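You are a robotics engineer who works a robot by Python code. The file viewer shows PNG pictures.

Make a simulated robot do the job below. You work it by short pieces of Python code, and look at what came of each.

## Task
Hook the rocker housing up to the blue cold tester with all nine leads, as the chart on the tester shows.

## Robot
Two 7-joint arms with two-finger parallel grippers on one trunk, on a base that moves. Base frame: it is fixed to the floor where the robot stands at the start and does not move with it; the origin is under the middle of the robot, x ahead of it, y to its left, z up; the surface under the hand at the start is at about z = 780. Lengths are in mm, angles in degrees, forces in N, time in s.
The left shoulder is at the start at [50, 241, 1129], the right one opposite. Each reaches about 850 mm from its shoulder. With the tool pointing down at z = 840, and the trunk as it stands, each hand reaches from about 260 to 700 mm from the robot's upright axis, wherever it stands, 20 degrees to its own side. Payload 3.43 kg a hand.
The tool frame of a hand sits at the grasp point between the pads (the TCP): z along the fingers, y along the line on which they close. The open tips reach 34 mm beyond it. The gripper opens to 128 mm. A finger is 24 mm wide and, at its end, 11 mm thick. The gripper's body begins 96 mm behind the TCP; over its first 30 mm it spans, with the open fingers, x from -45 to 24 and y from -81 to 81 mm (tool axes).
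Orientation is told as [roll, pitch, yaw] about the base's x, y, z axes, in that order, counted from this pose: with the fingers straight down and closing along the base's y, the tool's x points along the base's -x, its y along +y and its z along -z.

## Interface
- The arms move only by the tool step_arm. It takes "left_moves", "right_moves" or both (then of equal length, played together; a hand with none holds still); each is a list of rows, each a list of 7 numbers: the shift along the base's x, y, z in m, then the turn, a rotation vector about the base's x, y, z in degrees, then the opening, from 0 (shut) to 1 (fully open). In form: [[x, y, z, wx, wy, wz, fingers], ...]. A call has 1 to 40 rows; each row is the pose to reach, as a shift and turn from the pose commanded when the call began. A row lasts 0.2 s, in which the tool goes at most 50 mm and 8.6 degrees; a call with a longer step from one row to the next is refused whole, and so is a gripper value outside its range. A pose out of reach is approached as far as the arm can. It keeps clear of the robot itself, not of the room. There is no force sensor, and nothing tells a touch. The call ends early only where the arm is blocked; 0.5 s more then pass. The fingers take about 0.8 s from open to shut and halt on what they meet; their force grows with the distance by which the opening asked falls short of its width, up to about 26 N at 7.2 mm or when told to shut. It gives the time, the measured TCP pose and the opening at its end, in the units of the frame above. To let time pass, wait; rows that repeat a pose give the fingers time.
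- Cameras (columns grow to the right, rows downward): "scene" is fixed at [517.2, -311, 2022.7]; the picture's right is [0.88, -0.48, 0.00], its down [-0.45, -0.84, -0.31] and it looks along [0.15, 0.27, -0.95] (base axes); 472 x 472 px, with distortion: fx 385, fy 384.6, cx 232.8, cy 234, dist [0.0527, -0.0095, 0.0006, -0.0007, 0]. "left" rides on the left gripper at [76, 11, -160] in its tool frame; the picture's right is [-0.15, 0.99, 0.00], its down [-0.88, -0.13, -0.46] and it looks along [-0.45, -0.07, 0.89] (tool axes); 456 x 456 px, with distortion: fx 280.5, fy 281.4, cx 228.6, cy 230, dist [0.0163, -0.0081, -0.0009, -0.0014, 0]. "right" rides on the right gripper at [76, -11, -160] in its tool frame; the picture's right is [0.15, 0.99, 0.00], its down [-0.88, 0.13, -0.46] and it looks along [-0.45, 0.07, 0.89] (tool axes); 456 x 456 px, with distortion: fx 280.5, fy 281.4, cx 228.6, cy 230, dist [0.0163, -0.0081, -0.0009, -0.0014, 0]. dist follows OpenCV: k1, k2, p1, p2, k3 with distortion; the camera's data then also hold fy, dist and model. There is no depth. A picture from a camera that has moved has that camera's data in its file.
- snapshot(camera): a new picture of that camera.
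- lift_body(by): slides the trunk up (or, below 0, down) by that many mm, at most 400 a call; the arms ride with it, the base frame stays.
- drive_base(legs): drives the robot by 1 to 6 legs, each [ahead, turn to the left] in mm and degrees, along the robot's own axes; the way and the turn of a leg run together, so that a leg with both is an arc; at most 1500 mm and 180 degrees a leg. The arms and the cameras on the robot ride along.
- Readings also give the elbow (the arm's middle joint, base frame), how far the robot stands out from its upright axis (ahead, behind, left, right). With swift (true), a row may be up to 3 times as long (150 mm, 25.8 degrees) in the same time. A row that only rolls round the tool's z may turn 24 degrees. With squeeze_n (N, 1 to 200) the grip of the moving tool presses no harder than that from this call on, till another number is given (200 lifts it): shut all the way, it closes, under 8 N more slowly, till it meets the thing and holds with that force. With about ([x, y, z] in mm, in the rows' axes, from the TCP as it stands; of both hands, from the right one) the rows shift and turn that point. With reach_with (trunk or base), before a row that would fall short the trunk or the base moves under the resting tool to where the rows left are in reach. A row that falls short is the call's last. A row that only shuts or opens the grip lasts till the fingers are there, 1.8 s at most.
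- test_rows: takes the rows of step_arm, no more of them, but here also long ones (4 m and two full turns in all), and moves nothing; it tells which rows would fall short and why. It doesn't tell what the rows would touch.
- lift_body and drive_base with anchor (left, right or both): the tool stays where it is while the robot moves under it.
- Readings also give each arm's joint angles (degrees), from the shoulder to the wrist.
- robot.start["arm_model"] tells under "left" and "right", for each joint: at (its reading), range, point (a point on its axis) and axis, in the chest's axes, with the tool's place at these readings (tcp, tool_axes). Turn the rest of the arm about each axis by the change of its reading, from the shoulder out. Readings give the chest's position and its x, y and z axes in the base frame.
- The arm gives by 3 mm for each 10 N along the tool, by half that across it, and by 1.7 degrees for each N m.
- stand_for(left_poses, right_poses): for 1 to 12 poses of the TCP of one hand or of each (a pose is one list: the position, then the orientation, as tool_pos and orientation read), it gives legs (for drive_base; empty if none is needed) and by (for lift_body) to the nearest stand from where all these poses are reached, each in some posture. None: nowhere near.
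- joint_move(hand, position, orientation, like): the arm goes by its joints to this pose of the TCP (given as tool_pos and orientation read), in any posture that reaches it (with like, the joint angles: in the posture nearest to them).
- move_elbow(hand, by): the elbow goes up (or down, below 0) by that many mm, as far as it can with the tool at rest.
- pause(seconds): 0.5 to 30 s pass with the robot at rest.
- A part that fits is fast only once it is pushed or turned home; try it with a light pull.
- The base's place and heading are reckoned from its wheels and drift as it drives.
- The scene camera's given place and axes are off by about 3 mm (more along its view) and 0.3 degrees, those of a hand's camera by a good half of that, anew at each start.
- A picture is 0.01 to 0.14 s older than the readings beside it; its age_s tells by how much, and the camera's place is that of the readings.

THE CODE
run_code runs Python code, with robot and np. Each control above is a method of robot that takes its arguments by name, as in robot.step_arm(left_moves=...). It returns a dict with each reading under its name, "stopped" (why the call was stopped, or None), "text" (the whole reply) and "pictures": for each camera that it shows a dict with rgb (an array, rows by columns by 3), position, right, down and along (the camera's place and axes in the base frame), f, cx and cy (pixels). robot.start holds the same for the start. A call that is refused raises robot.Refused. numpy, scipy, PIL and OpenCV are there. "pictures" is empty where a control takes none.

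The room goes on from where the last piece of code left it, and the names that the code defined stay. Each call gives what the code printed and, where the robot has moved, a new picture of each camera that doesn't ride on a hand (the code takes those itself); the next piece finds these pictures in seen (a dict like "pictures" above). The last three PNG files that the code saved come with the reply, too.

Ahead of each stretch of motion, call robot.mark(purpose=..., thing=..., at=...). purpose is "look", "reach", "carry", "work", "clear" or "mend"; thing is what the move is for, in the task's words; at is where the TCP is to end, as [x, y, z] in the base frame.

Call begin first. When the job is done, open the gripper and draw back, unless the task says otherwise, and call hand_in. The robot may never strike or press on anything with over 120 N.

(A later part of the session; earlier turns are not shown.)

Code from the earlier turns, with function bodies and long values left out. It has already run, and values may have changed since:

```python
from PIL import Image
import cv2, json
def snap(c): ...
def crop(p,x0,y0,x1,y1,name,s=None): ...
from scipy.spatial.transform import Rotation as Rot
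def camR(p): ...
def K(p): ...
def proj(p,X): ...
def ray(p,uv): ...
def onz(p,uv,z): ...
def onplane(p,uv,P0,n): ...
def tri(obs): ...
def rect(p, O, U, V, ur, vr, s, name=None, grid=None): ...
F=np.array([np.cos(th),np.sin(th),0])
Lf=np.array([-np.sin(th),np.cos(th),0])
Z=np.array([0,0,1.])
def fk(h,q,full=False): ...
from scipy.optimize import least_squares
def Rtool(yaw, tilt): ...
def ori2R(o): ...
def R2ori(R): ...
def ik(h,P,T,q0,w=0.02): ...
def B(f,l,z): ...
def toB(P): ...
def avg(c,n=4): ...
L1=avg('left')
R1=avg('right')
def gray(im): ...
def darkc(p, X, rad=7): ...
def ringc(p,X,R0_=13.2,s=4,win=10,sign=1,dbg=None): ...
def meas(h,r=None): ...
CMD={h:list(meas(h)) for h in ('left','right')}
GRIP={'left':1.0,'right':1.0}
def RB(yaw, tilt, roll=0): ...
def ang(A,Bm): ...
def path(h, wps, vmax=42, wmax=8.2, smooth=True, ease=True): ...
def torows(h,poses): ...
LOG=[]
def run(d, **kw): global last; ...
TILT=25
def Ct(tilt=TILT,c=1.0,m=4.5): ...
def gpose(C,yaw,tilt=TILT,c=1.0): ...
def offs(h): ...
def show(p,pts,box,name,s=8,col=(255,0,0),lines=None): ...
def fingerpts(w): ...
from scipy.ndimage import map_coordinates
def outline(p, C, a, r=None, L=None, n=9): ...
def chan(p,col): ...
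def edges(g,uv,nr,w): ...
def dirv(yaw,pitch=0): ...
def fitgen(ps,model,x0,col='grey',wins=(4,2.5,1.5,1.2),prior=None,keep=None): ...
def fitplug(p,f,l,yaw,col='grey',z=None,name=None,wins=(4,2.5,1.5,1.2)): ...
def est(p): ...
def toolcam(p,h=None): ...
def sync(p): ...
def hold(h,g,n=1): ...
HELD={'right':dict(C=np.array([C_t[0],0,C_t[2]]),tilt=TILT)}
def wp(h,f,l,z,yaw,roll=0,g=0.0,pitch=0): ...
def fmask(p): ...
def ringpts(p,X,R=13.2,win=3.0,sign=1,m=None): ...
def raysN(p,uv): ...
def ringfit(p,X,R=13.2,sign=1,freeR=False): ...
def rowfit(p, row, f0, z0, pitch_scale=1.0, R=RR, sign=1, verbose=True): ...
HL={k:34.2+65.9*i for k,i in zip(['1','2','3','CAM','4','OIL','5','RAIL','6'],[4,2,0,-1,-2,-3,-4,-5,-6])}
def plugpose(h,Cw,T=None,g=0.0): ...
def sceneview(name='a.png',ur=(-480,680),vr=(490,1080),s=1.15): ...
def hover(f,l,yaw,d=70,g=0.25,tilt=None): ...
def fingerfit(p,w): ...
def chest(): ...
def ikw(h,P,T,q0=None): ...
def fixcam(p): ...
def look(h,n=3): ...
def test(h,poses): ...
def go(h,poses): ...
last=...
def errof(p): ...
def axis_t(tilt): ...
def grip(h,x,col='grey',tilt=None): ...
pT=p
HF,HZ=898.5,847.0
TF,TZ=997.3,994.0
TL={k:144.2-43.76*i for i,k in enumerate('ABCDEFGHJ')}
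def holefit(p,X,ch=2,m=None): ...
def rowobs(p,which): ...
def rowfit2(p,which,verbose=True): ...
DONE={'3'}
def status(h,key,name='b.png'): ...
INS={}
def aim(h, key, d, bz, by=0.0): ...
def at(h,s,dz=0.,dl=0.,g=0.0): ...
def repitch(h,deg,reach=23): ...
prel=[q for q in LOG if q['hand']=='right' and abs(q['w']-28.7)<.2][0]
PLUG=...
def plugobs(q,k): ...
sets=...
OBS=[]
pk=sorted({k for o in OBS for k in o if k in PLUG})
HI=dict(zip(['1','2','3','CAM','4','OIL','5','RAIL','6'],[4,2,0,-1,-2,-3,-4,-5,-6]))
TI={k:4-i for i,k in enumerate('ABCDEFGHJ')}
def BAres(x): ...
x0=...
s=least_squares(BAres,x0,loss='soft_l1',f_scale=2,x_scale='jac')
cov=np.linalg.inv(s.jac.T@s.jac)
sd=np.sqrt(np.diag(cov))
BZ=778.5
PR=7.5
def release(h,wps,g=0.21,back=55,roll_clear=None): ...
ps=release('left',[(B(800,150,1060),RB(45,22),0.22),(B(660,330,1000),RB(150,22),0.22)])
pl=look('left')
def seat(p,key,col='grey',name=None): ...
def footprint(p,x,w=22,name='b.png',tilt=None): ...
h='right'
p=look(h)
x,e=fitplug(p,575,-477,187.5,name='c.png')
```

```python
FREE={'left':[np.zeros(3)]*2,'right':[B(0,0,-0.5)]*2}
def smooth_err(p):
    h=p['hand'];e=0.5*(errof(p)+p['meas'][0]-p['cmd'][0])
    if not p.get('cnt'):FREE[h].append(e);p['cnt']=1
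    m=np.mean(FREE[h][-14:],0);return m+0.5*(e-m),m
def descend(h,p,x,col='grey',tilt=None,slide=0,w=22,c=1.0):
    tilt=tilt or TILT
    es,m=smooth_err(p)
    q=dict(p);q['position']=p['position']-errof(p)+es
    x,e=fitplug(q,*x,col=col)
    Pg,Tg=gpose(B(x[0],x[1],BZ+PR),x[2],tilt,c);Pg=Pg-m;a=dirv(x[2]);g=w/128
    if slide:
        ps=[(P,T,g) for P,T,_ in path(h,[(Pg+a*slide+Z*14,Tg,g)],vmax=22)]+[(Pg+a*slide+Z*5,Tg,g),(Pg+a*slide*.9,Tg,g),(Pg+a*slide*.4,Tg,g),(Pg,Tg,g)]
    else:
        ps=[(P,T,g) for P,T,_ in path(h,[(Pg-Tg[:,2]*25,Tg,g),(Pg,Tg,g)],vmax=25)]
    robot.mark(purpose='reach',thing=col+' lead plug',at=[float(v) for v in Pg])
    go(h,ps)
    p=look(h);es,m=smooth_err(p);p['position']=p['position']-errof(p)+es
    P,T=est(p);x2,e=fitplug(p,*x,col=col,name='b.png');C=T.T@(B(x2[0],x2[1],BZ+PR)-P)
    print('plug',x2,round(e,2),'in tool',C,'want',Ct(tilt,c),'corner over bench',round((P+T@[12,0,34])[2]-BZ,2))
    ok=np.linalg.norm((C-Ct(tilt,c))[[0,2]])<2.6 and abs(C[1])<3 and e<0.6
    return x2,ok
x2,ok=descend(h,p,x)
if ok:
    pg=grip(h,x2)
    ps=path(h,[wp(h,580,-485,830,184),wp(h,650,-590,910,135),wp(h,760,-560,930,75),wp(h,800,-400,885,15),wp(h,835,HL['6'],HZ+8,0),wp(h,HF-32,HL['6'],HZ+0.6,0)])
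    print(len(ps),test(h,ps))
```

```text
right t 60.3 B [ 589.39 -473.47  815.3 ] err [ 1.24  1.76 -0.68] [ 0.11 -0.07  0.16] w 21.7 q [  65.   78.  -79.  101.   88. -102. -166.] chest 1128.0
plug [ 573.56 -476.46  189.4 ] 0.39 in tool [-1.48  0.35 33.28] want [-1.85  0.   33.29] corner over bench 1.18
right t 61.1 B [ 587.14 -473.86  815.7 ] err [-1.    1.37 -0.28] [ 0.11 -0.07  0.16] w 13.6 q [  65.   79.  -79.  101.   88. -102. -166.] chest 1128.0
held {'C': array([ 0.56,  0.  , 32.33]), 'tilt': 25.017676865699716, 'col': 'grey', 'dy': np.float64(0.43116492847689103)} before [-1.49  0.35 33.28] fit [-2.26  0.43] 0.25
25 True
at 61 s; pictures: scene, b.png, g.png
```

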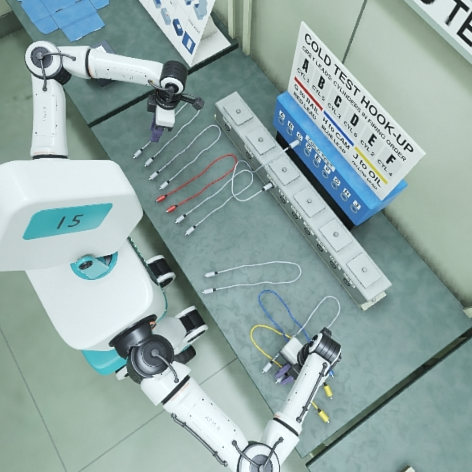

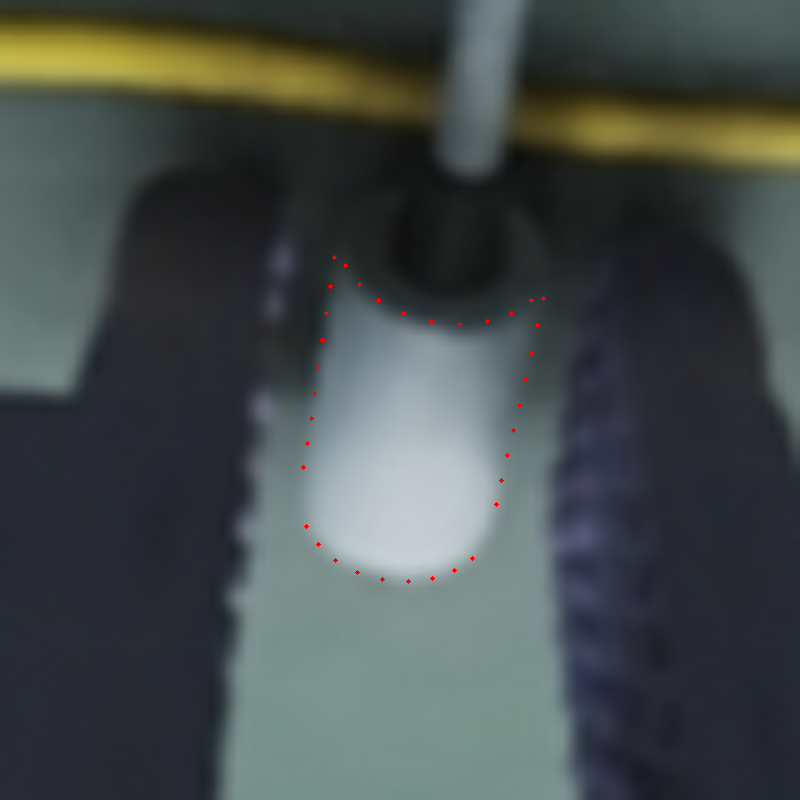

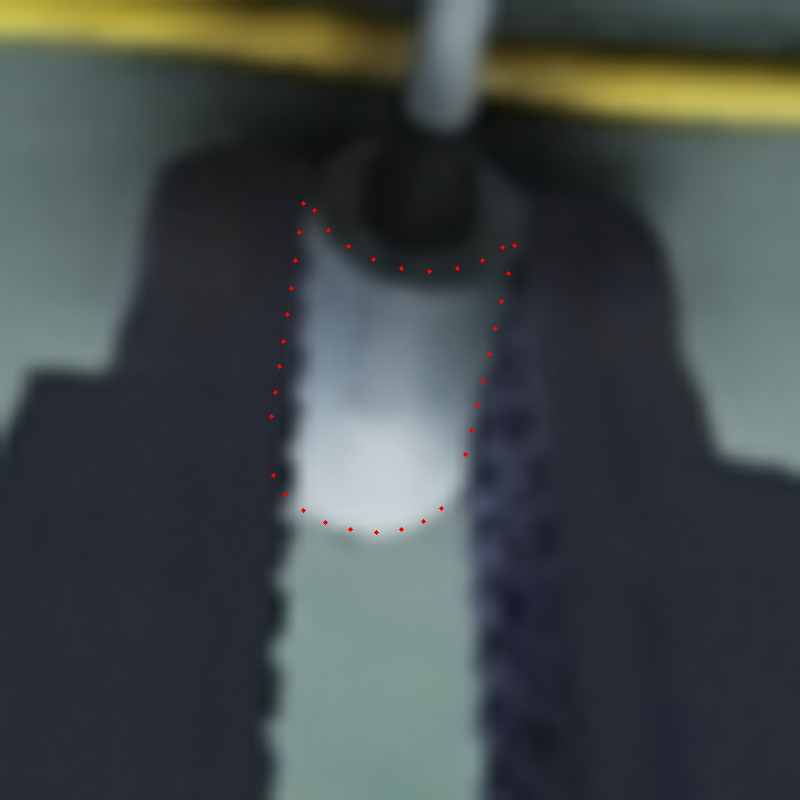

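```python
def heldfit(p,h,name='g.png'):
    q=toolcam(p);C=HELD[h]['C'];a=axis_t(HELD[h]['tilt']);col=HELD[h].get('col','grey')
    uv,nr,k=outline(q,C,a);g=chan(p,col)
    out=[]
    for kk in(1,2):
        sel=np.where(k==kk)[0][2:-2];e,st=edges(g,uv[sel],nr[sel],3);out.append((np.round(((e-uv[sel])*nr[sel]).sum(1),2),st.round()))
    return out
print(heldfit(pg,h))
q=toolcam(pg);uv,nr,k=outline(q,HELD[h]['C'],axis_t(25));i=np.where(k==1)[0][4]
for i in (np.where(k==1)[0][4],np.where(k==2)[0][4]):
    s_=np.arange(-4,4.1,0.5);X=uv[i]+s_[:,None]*nr[i];print(map_coordinates(chan(pg,'grey'),[X[:,1],X[:,0]],order=3).round())
p=look(h);print(heldfit(p,h),toB(errof(p)),p['age_s'])
```

```text
[(array([0.2, 0.4, 0. , 0. , 1.5]), array([35., 32., 44., 33., 45.], dtype=float32)), (array([-1.9, -1.9, -1.6, -1.5, -1. ]), array([19., 27., 31., 25., 26.], dtype=float32))]
[204. 205. 205. 205. 207. 207. 203. 191. 170. 147. 135. 132. 134. 137. 139. 139. 139.]
[109. 107. 103.  94.  80.  64.  50.  40.  36.  34.  32.  28.  24.  21.  19.  20.  21.]
[(array([0.2, 0.4, 0. , 0. , 1.5]), array([34., 31., 43., 33., 43.], dtype=float32)), (array([-2. , -1.9, -1.6, -1.5, -0.9]), array([19., 27., 30., 24., 25.], dtype=float32))] [-0.89  1.57 -0.07] 0.017
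at 61 s; pictures: none, as the robot has not moved
```

```python
robot.mark(purpose='carry',thing='grey lead to CYL 6',at=[float(v) for v in wp(h,HF-14,HL['6'],HZ,0)[0]])
go(h,ps)
p,S,d,sl=status(h,'6','c.png');print(heldfit(p,h))
crop(p,0,0,456,456,'a.png',2)
Sq=sceneview('b.png')
```

```text
right t 66.6 B [ 853.19 -361.15  875.6 ] err [-0.15  0.05 -1.53] [0.08 0.13 0.34] w 13.6 q [ 86.  62. -91.  97.  72. -65.  39.] chest 1128.2
rowfit [-0.16  0.4   0.08  0.01  0.01] {'OIL': ([0.04, 0.09], 27), '5': ([-0.03, -0.07], 47), 'RAIL': ([0.07, 0.15], 22)}
socket [ 898.34 -360.8   847.08] FACE-socket [-19.99  -0.48  -0.88] slip [-0.15  0.52] err [-2.09 -0.33 -1.35] [0.02 0.12 0.5 ]
[(array([ 0.1,  0. ,  0.1, -0.1, -0.2]), array([68., 57., 56., 66., 72.], dtype=float32)), (array([2.3, 1.9, 1.8, 2.1, 2.8]), array([22., 21., 16., 21., 24.], dtype=float32))]
at 67 s; pictures: scene, c.png, a.png, b.png
```

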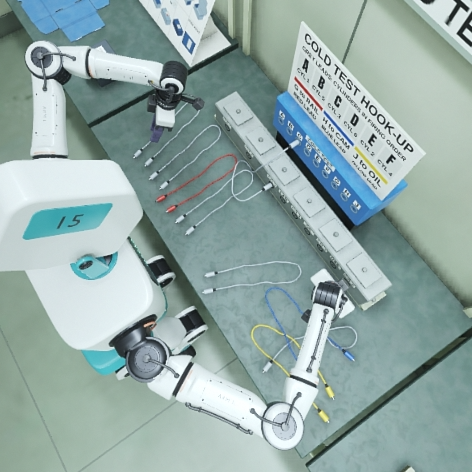

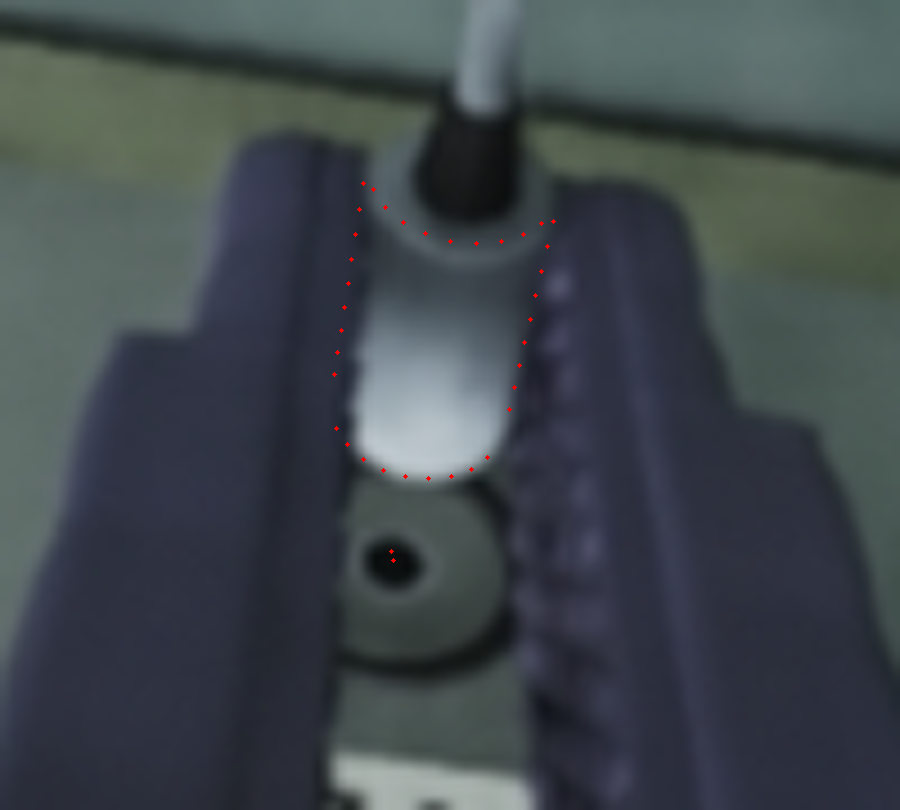

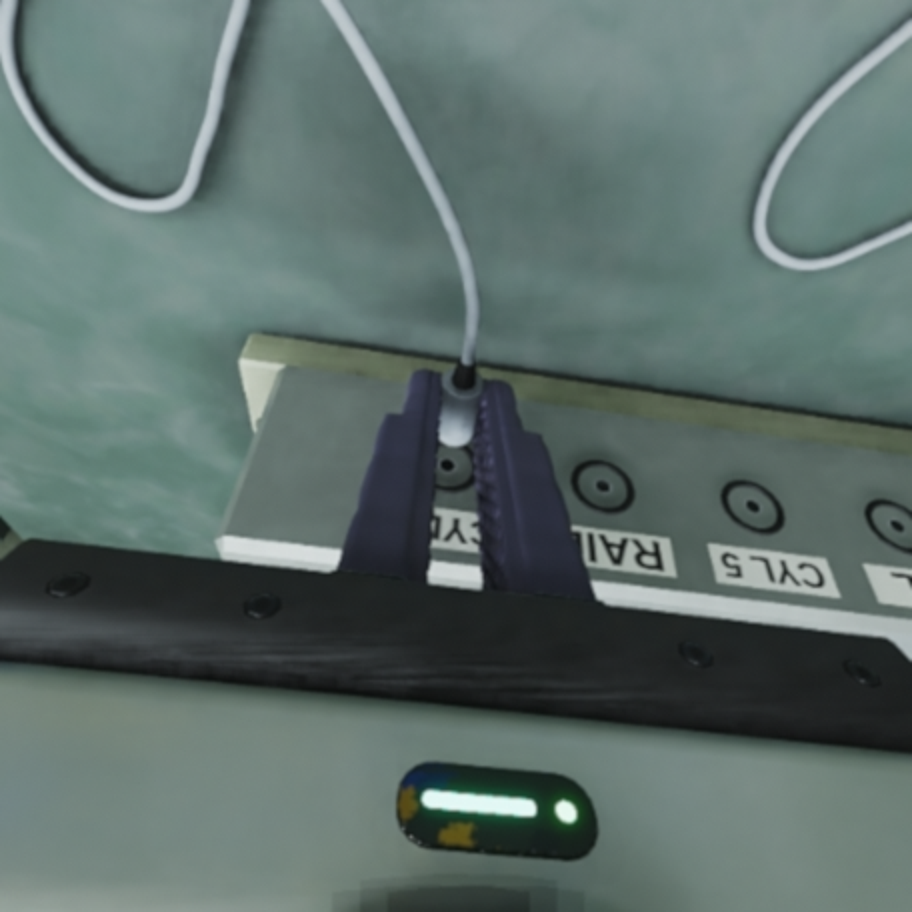

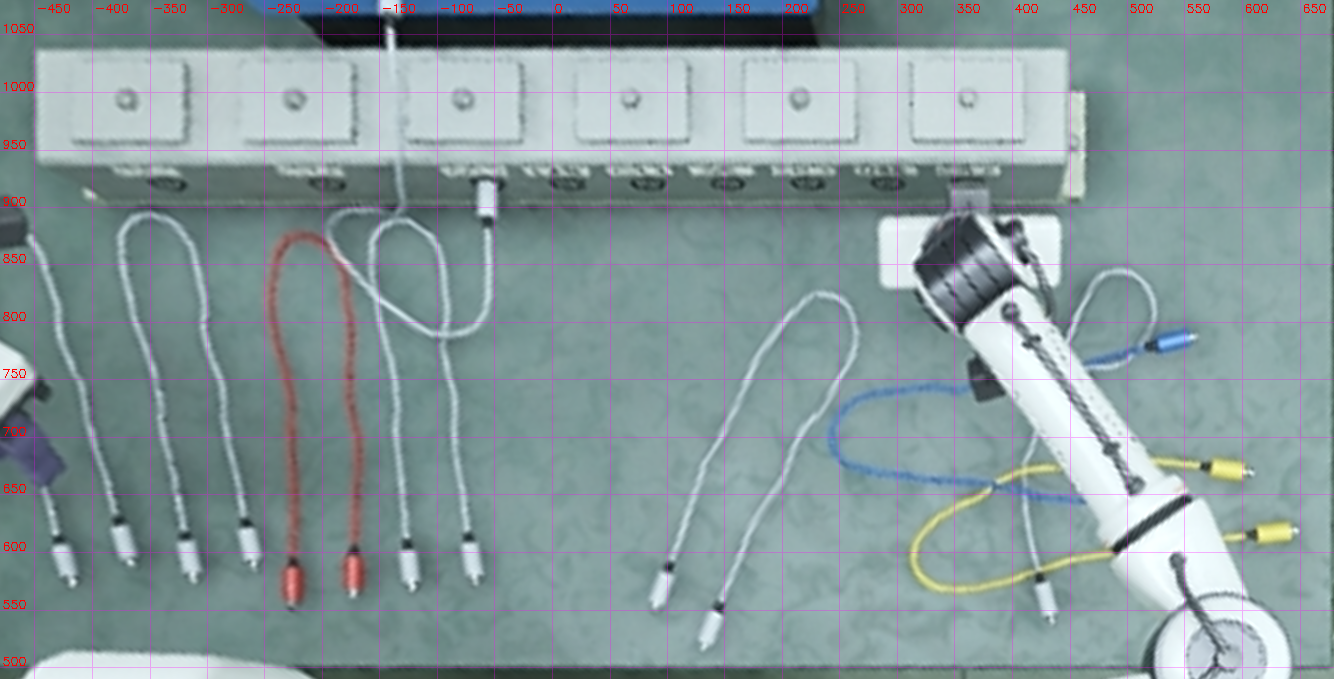

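```python
def tailpos(q,C,a,col='grey'):
    # distance behind the centre at which the bright cable meets the black boot (top of cable)
    d=q['position']-C;e1=d-a*(d@a);e1/=np.linalg.norm(e1)
    s_=np.arange(17,32,0.05);uv=proj(q,C-a*s_[:,None]+e1*2.2)
    g=chan(q,col);e2=np.cross(a,e1)
    v=np.mean([map_coordinates(g,proj(q,C-a*s_[:,None]+e1*2.1+e2*t).T[::-1],order=3) for t in(-.8,0,.8)],0)
    dv=v[20:]-v[:-20];return s_[10:-10][dv.argmax()]
def frontfit(q,C,a,col='grey'):
    xs,e,_=fitgen([q],lambda y:(C+a*y[0]+np.cross(a,[0,0,1.])*y[1] if 'x' in q else C+a*y[0],a),[0,0],col,wins=(3,1.5,1.2),keep=lambda uv,k:(k==1)*1.0,prior=lambda y:np.array([y[1]]))
    return xs[0]
for i,ks in((0,['G5b','G5a']),(1,['G5b']),(10,['G6a','G6b']),(13,['G5a2']),(14,['G5a2']),(-4,['G6b'])):
    q=LOG[i]
    for k in ks:
        x,e=fitplug(q,*PLUG[k][:3]);C=B(x[0],x[1],BZ+PR);a=dirv(x[2]);C=C+a*frontfit(q,C,a);print(i,k,round(tailpos(q,C,a),2))
def heldtail(p,C,tilt,col='grey'):
    q=toolcam(p);a=axis_t(tilt);C=C+a*frontfit(q,C,a,col);return round(tailpos(q,C,a,col),2)
for i in range(2,9):print('first',i,heldtail(LOG[i],np.array([-3,0,35.8]),25))
for i in range(15,24):print('second',i,heldtail(LOG[i],np.array([-3,0,34.8]),25))
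for i in (-3,-1):print('now',heldtail(LOG[i],HELD[h]['C'],25))
```

```text
0 G5b 22.85
0 G5a 23.55
1 G5b 22.7
10 G6a 23.4
10 G6b 22.2
13 G5a2 23.55
14 G5a2 23.55
-4 G6b 22.1
first 2 22.9
first 3 22.85
first 4 22.8
first 5 24.1
first 6 24.1
first 7 24.4
first 8 24.45
second 15 23.15
second 16 23.65
second 17 23.55
second 18 25.3
second 19 25.6
second 20 25.95
second 21 25.9
second 22 25.75
second 23 25.25
now 22.1
now 22.0
at 67 s; pictures: none, as the robot has not moved
```

```python
def fixpitch(h,p):
    H=HELD[h];q=toolcam(p);col=H.get('col','grey')
    for it in range(3):
        a=axis_t(H['tilt']);H['C']=H['C']+a*frontfit(q,H['C'],a,col)
        t=tailpos(q,H['C'],a,col);th_=np.degrees((23.5-t)/40)
        Fc=H['C']+a*14;H['tilt']=float(H['tilt']+np.clip(th_,-3,3));H['C']=Fc-axis_t(H['tilt'])*14
    a=axis_t(H['tilt']);H['C']=H['C']+a*frontfit(q,H['C'],a,col)
    print('held',H['C'],'tilt',round(H['tilt'],2),'tail',round(t,2),'nose margin',round(float((H['C']+a*14-np.array([-12,0,34]))@a),2))
fixpitch(h,p)
def aim2(h,key,p,S,sl,bz=0.2,roll=0):
    H=HELD[h];a=axis_t(H['tilt']);Ft=H['C']+a*14+np.array([0,sl[1],0])
    P,T=est(p);S=S+(Z*0.33 if key in HL else 0)
    d=P+T@Ft-S
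    Fcmd=CMD[h][0]+CMD[h][1]@Ft-d+Z*bz
    Tn=RB(0,H['tilt'],roll)
    INS[h]=dict(key=key,P=Fcmd-Tn@Ft,T=Tn,d0=float(d@F));print('aim d',toB(d))
def enter(h,to=-2.5):
    I=INS[h];s0=I['d0'];ss=[s for s in(-14,-10.5,-7.5,-5) if s>s0+2]+[to]
    robot.mark(purpose='work',thing='lead into port '+I['key'],at=[float(v) for v in I['P']])
    run({h:[at(h,s) for s in ss]})
    return stat(h)
def stat(h,name='b.png'):
    p,S,d,sl=status(h,INS[h]['key'],name);H=HELD[h]
    t=heldtail(p,H['C'],H['tilt'],H.get('col','grey'))
    gap=(d@F)+sl[0]+(d[2]-(0.33 if INS[h]['key'] in HL else 0))*1.07
    print('   gap by picture',round(gap,2),'pitch change',round(np.degrees((t-23.5)/40),2))
    return p,d,gap
aim2(h,'6',p,S,sl)
p,d,gap=enter(h)
```

```text
held [ 0.66  0.   31.49] tilt 27.88 tail 23.4 nose margin 1.63
aim d [-20.46   0.04  -1.2 ]
right t 67.8 B [ 865.36 -360.98  877.9 ] err [-4.5   0.26  0.74] [-0.18  0.97 -0.05] w 13.6 q [ 85.  61. -91.  96.  70. -64.  39.] chest 1128.1
rowfit [ 0.48  0.35 -0.13  0.08  0.03] {'5': ([0.03, -0.03], 48), 'RAIL': ([-0.04, 0.05], 38)}
socket [ 898.99 -360.85  846.88] FACE-socket [-6.37 -0.11  1.01] slip [0.51 0.62] err [-4.94  0.26 -0.7 ] [-0.13  0.85  0.07]
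   gap by picture -5.13 pitch change 1.79
at 68 s; pictures: scene, b.png
```

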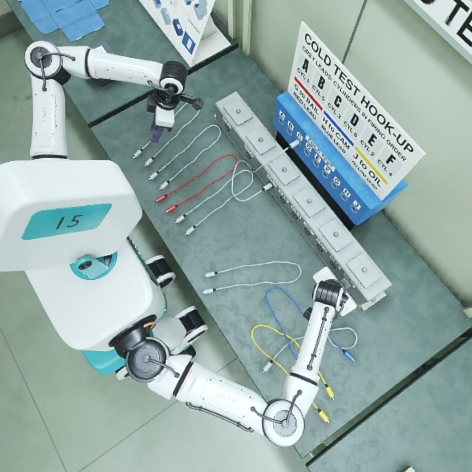

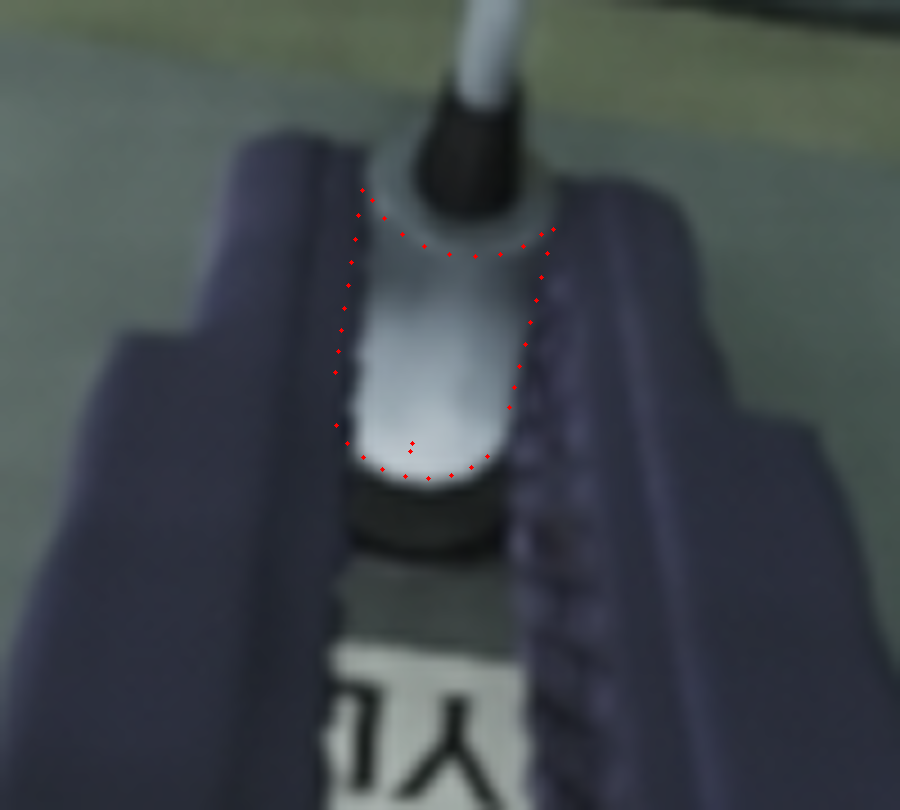

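```python
def home(h,d,gap,dz=0.5,over=7.0,pull=2.8):
    s0=float(d@F-gap)
    ss=[s0+2,s0+5,s0+over,s0+over]
    run({h:[at(h,s,dz) for s in ss]+[at(h,s0+1.5,dz),at(h,s0-pull,dz)]})
    return stat(h)
p,d,gap=home(h,d,gap,0.7)
```

```text
right t 69.4 B [ 870.08 -360.91  875.6 ] err [ 1.77  0.33 -2.26] [-0.2   0.26  0.01] w 13.6 q [ 85.  61. -90.  95.  70. -63.  39.] chest 1127.8
rowfit [ 1.08 -0.51  0.04  0.06  0.03] {'5': ([0.01, -0.02], 48), 'RAIL': ([-0.01, 0.02], 47)}
socket [ 899.59 -361.71  847.04] FACE-socket [-1.56 -0.12  1.32] slip [0.41 0.57] err [ 1.68 -0.52 -1.24] [-0.15  0.21  0.  ]
   gap by picture -0.09 pitch change 1.58
at 69 s; pictures: scene, b.png
```

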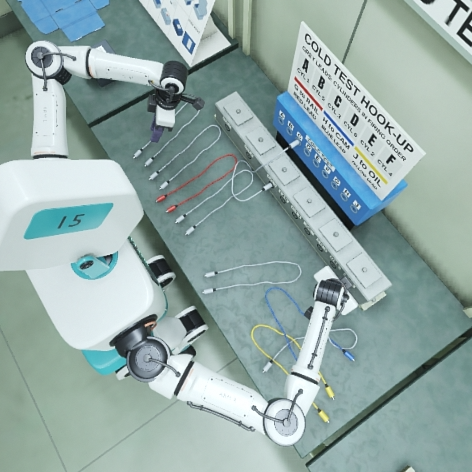

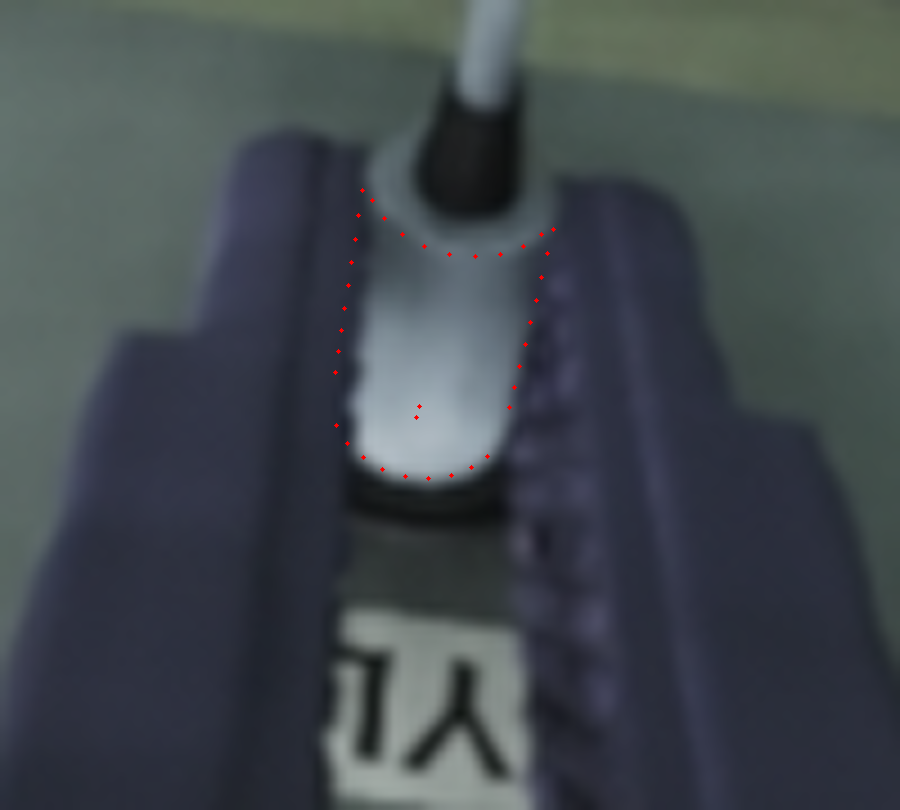

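```python
Sq=sceneview(None)
xs,e=fitplug(Sq,570,-96,158,wins=(1.5,1,1));print(xs,e)
hv=hover(*xs)
ps=release(h,[(B(770,-290,960),RB(50,22),0.22),hv])
```

```text
[569.06 -94.93 159.09] 0.29920636038821663
right t 70.2 B [ 868.25 -361.15  877.9 ] err [-0.06  0.09  0.04] [-0.03  0.28  0.  ] w 26.7 q [ 85.  61. -90.  96.  70. -63.  40.] chest 1128.6
seat 6 (array([0.38, 0.32]), 0.06) err [-0.44 -0.1   0.17]
at 70 s; pictures: scene, c.png
```

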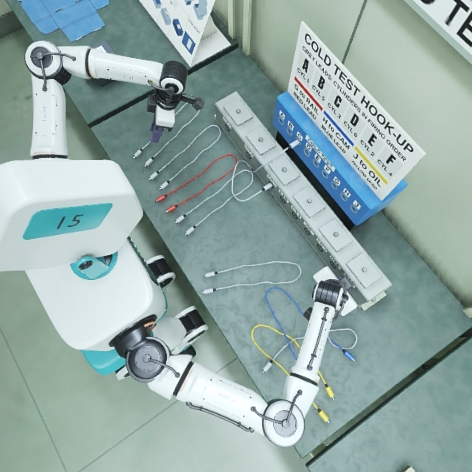

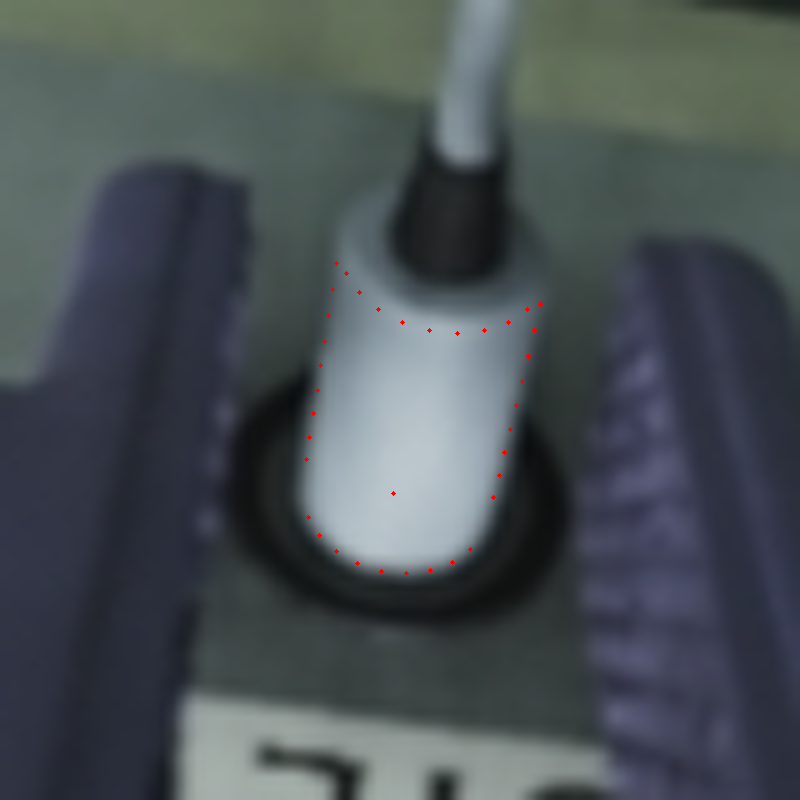

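```python
def Ct(tilt=TILT,c=1.0,m=5.3):
    t=np.radians(tilt);a=np.array([-np.cos(t),0,np.sin(t)]);u=np.array([-np.sin(t),0,-np.cos(t)])
    return np.array([12,0,34.])+u*(PR-c)+a*(24*np.cos(t)+m-14)
def arrive(h,ps,xs,thing,col='grey',tilt=None):
    robot.mark(purpose='reach',thing=thing,at=[float(v) for v in ps[-1][0]])
    run({h:ps})
    p=look(h);x,e=fitplug(p,*xs,col=col);print('plug',x,round(e,2),'err',toB(errof(p)))
    crop(p,0,0,456,456,'a.png',2);footprint(p,x,name='b.png',tilt=tilt);sceneview('c.png')
    return p,x
p,x=arrive(h,ps,xs,'grey lead for CYL 4')
```

```text
right t 75.1 B [ 609.49 -111.68  878.3 ] err [-1.92 -0.57 -0.53] [-0.19 -0.36  0.15] w 32.2 q [ 82.  37. -88. 110. 108. -89. -87.] chest 1129.1
plug [568.34 -94.27 160.98] 0.24 err [-1.84  0.96 -0.99]
at 75 s; pictures: scene, a.png, b.png, c.png
```

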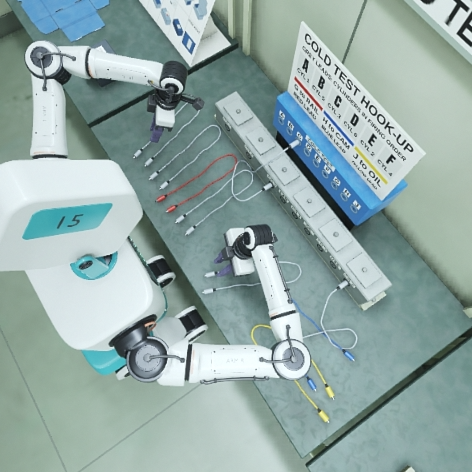

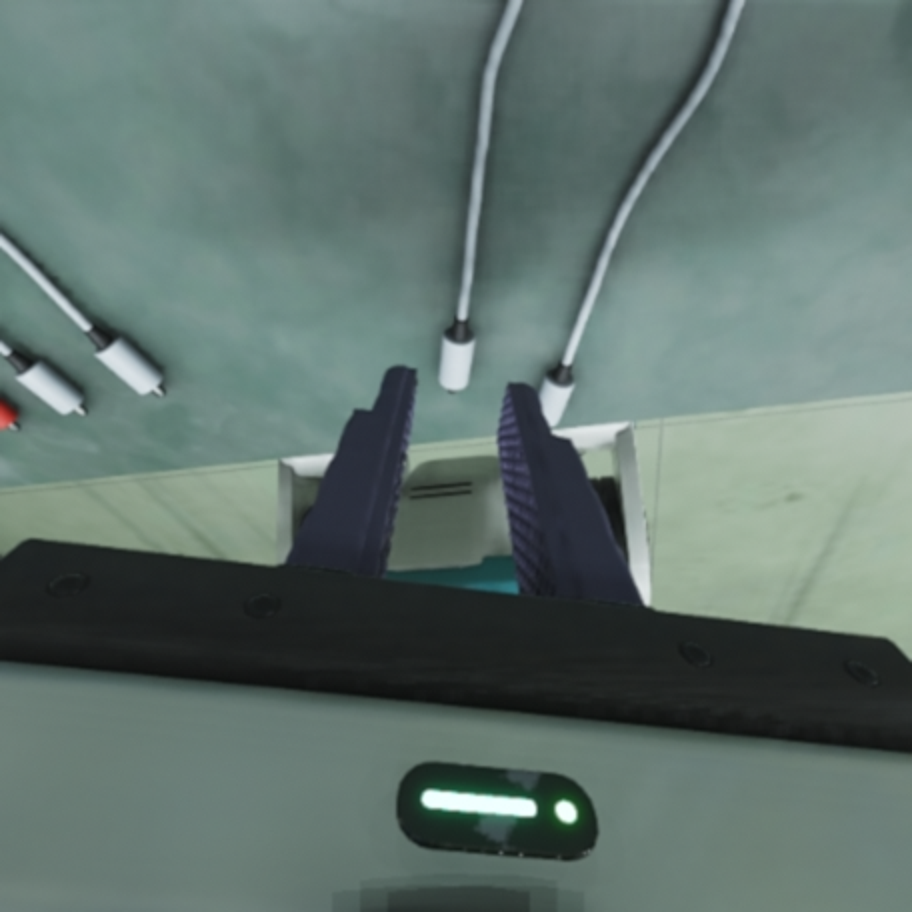

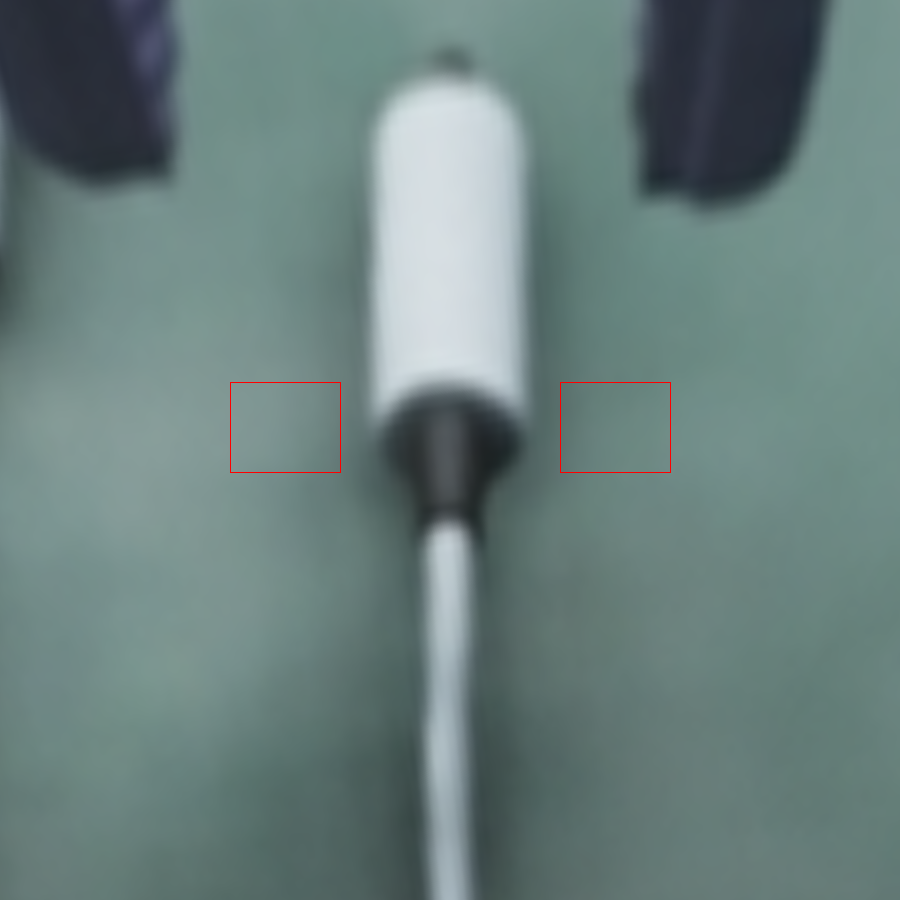

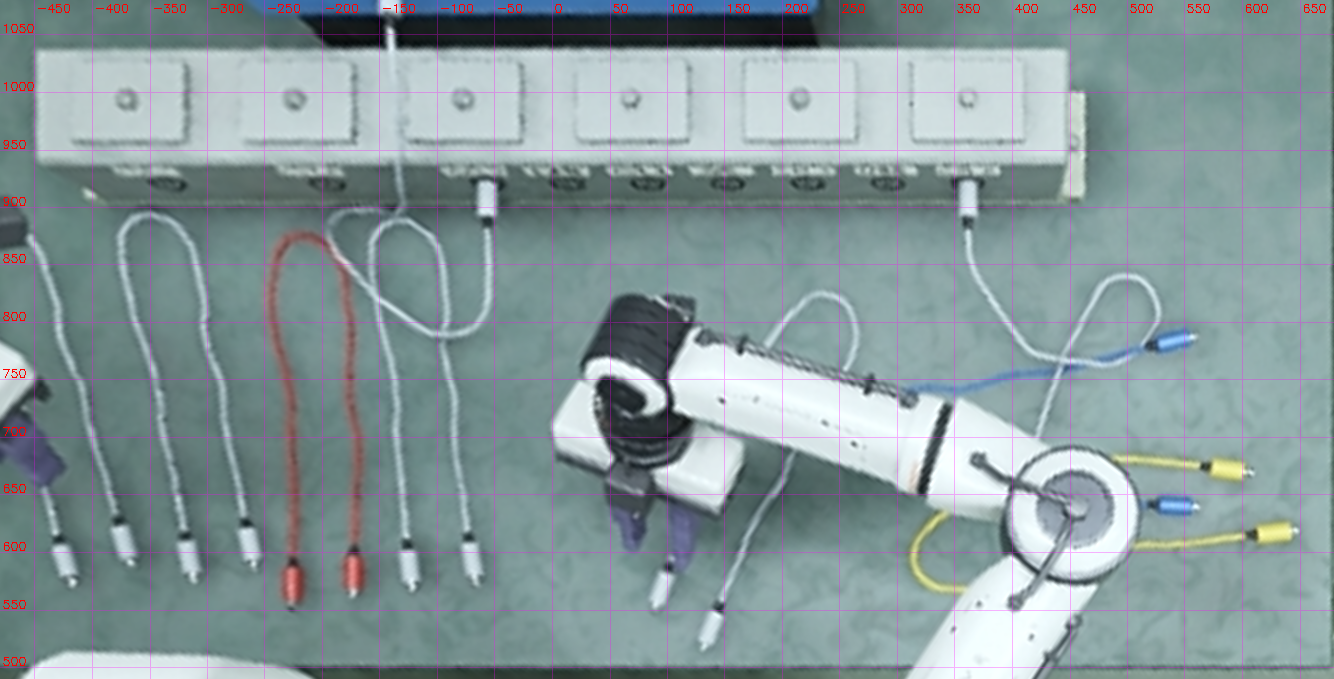

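```python
def take(h,p,x,col='grey',tilt=None,**kw):
    x2,ok=descend(h,p,x,col,tilt,**kw)
    assert ok,'plug not where wanted'
    pg=grip(h,x2,col,tilt);fixpitch(h,pg)
    assert 12<last[h+'_grip_width']<15.5
    return x2
def bring(h,key,wps,thing,roll=0):
    f0,l0,z0=(TF,TL[key],TZ) if key in TL else (HF,HL[key],HZ)
    ps=path(h,wps+[wp(h,f0-65,l0,z0+9,0,roll),wp(h,f0-32,l0,z0+1.2,0,roll)])
    assert test(h,ps),'not in reach'
    robot.mark(purpose='carry',thing=thing,at=[float(v) for v in wp(h,f0-14,l0,z0,0,roll)[0]])
    run({h:ps})
    p=look(h);fixpitch(h,p)
    p,S,d,sl=status(h,key,'c.png')
    crop(p,0,0,456,456,'a.png',2);sceneview('b.png')
    return p,S,d,sl
TZ=993.2
x2=take(h,p,x)
p,S,d,sl=bring(h,'4',[wp(h,578,-97,830,156),wp(h,680,-100,890,90),wp(h,770,-98,880,20)],'grey lead to CYL 4')
```

```text
right t 76.3 B [ 584.48 -101.92  816.4 ] err [-0.12 -1.11  0.45] [-0.01 -0.41  0.06] w 21.6 q [ 77.  36. -93. 112. 101. -82. -87.] chest 1129.0
plug [568.72 -94.59 161.37] 0.13 in tool [-2.73 -0.44 34.1 ] want [-2.58  0.   33.62] corner over bench 1.44
right t 77.1 B [ 584.21 -101.6   816.4 ] err [-0.39 -0.78  0.45] [-0.09 -0.39  0.1 ] w 13.6 q [ 77.  36. -93. 112. 101. -82. -87.] chest 1128.9
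held {'C': array([-2.66,  0.  , 34.07]), 'tilt': 24.557868999207553, 'col': 'grey', 'dy': np.float64(0.5633649093126829)} before [-2.72 -0.45 34.09] fit [-0.07  0.56] 0.12
held [-2.73  0.   34.17] tilt 24.27 tail 23.5 nose margin 5.62
right t 82.0 B [850.28 -98.06 877.9 ] err [ 0.32 -0.46 -0.33] [-0.2   0.15  0.22] w 13.6 q [ 88.  25. -93.  93.  65. -78.  71.] chest 1129.1
held [-2.79  0.   34.35] tilt 23.7 tail 23.55 nose margin 5.71
rowfit [ 1.42  0.19  0.07  0.01 -0.01] {'CAM': ([0.12, -0.02], 17), 'OIL': ([-0.04, -0.01], 38), '5': ([0.01, -0.0], 48)}
socket [899.93 -97.41 847.06] FACE-socket [-19.54  -0.67   0.5 ] slip [-0.05  0.6 ] err [-0.19 -0.42 -0.59] [-0.22  0.07  0.11]
at 82 s; pictures: scene, c.png, a.png, b.png
```

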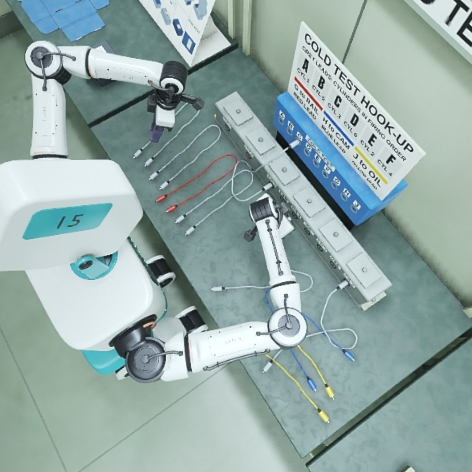

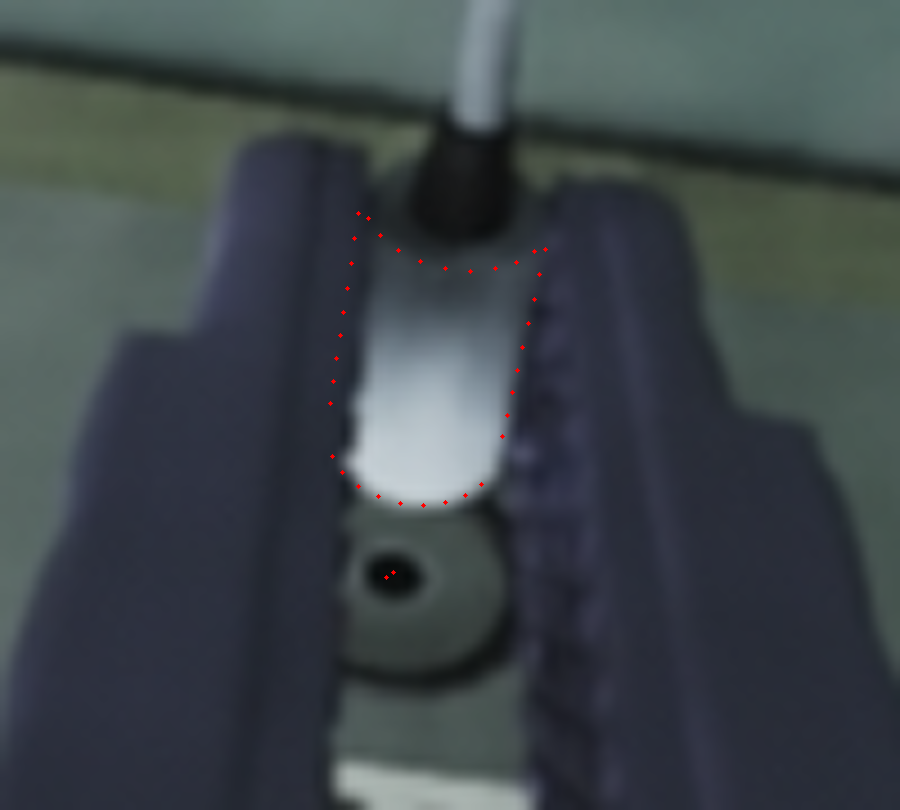

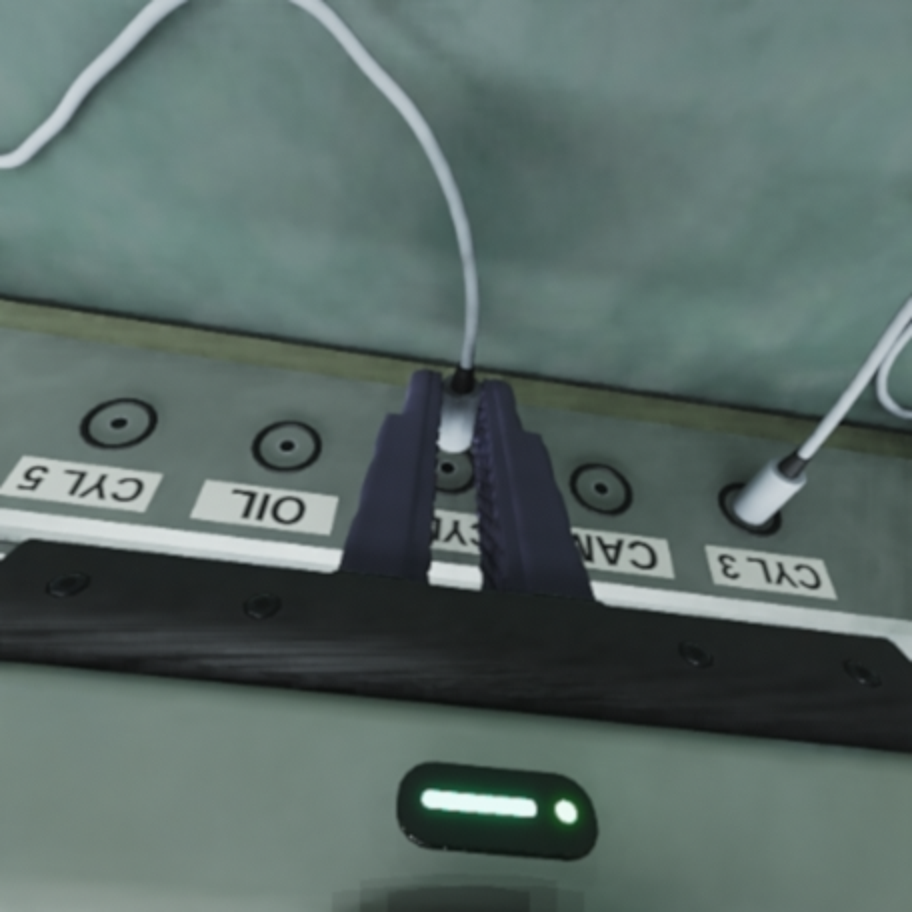

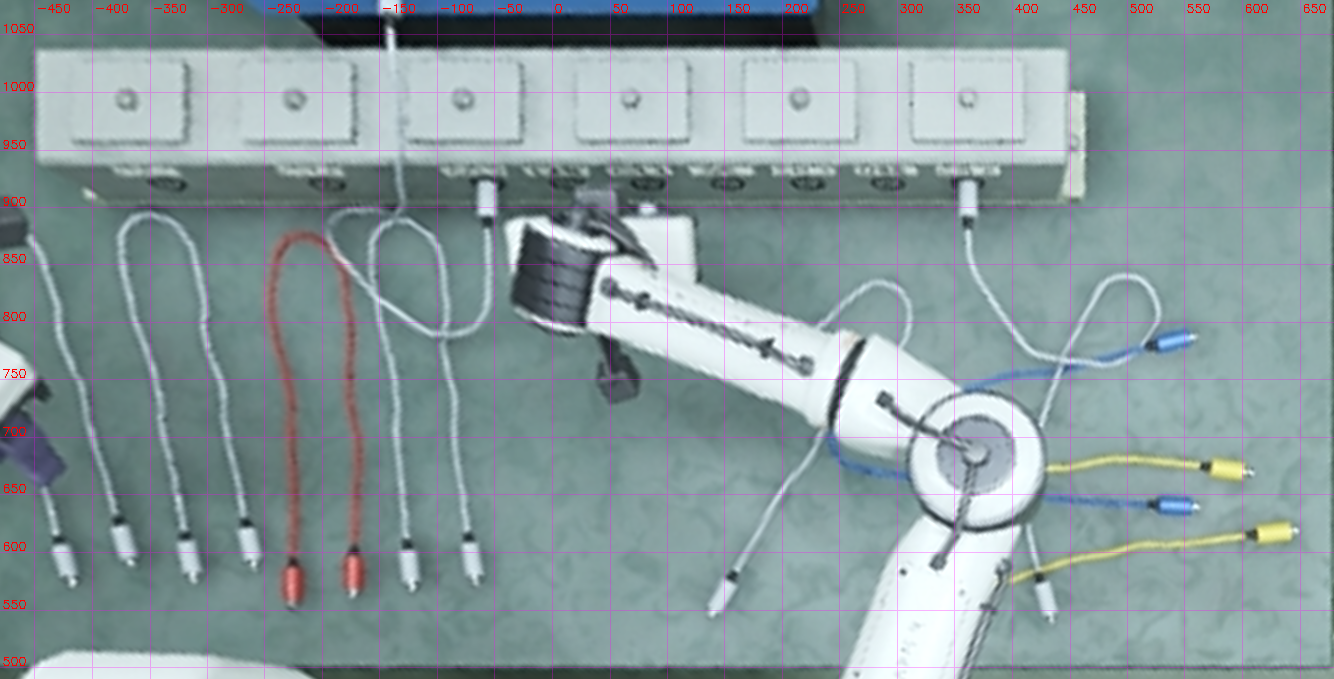

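```python
def insert(h,key,p,S,sl,bz=0.9,roll=0):
    aim2(h,key,p,S,sl,bz,roll)
    p,d,gap=enter(h)
    if gap<-6.6:
        print('NOT ENTERED WELL');return p,d,gap,False
    s_=d[2]-(0.33 if key in HL else 0)-bz
    p,d,gap=home(h,d,gap,float(np.clip(s_,-1,1)))
    return p,d,gap,gap>-1.0
p,d,gap,ok=insert(h,'4',p,S,sl)
```

```text
aim d [-19.54  -0.07   0.17]
right t 83.2 B [863.52 -98.18 879.9 ] err [-3.78 -0.65  0.63] [-0.35  0.77  0.28] w 13.6 q [ 88.  24. -92.  88.  67. -77.  68.] chest 1129.6
rowfit [-0.19  0.89 -0.5   0.02 -0.01] {'CAM': ([0.04, 0.04], 31), 'OIL': ([-0.03, -0.03], 48), '5': ([0.01, 0.02], 48)}
socket [898.31 -96.71 846.5 ] FACE-socket [-6.52 -0.44  1.52] slip [0.11 0.62] err [-5.49  0.37 -0.53] [-0.34  0.69  0.3 ]
   gap by picture -5.14 pitch change 0.36
right t 84.6 B [868.33 -97.22 878.8 ] err [ 2.71  0.31 -0.76] [-0.08 -0.11  0.16] w 13.6 q [ 87.  24. -92.  88.  66. -77.  68.] chest 1129.3
rowfit [ 1.19 -0.2   0.19  0.01 -0.04] {'CAM': ([0.02, 0.01], 39), 'OIL': ([-0.02, -0.03], 48), '5': ([0.01, 0.01], 48)}
socket [899.69 -97.8  847.18] FACE-socket [-1.08 -0.41  1.45] slip [0.02 0.63] err [ 2.57 -0.67 -0.65] [-0.23 -0.15  0.22]
   gap by picture 0.14 pitch change 0.21
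at 85 s; pictures: scene, b.png
```

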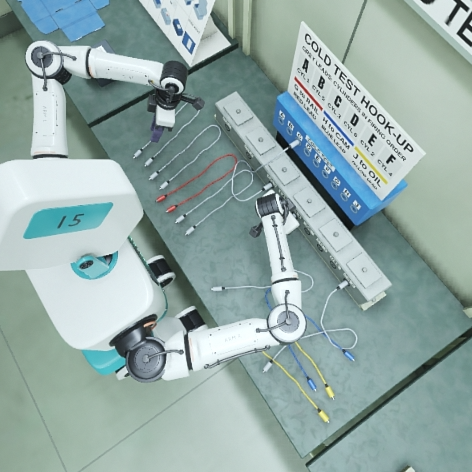

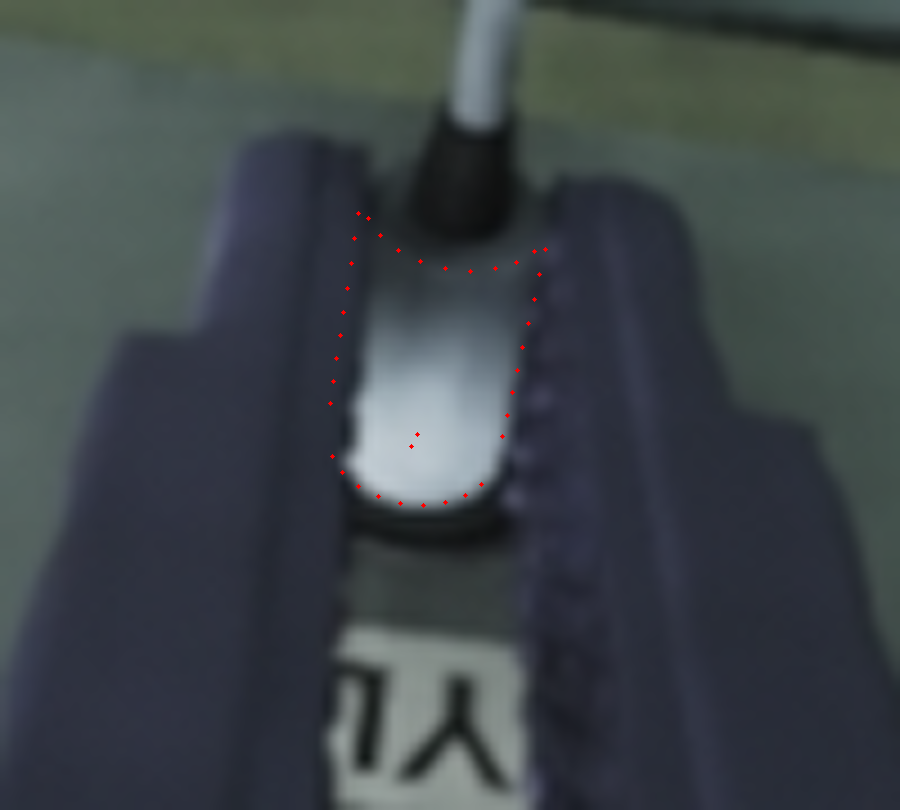

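```python
Sq=sceneview(None)
xs,e=fitplug(Sq,562,-147,147,wins=(1.5,1,1));print(xs,e)
hv=hover(*xs,tilt=28)
ps=release(h,[(B(740,-130,950),RB(55,24),0.22),hv])
p,x=arrive(h,ps,xs,'grey lead for port F',tilt=28)
```

```text
[ 562.48 -147.59  148.88] 0.4750991531895729
right t 85.4 B [865.46 -97.86 879.4 ] err [-0.16 -0.33 -0.16] [0.07 0.21 0.14] w 27.2 q [ 87.  24. -92.  89.  66. -77.  68.] chest 1129.9
seat 4 (array([ 0.47, -0.1 ]), 0.07) err [-1.67 -1.96 -0.48]
right t 90.0 B [ 603.97 -173.33  875.7 ] err [-1.93  0.48 -1.26] [-0.09 -0.4   0.27] w 30.9 q [ 79.  52. -85. 114. 110. -88. -88.] chest 1125.9
plug [ 561.77 -146.22  150.73] 0.22 err [-1.19  1.32 -0.99]
at 90 s; pictures: scene, a.png, b.png, c.png
```

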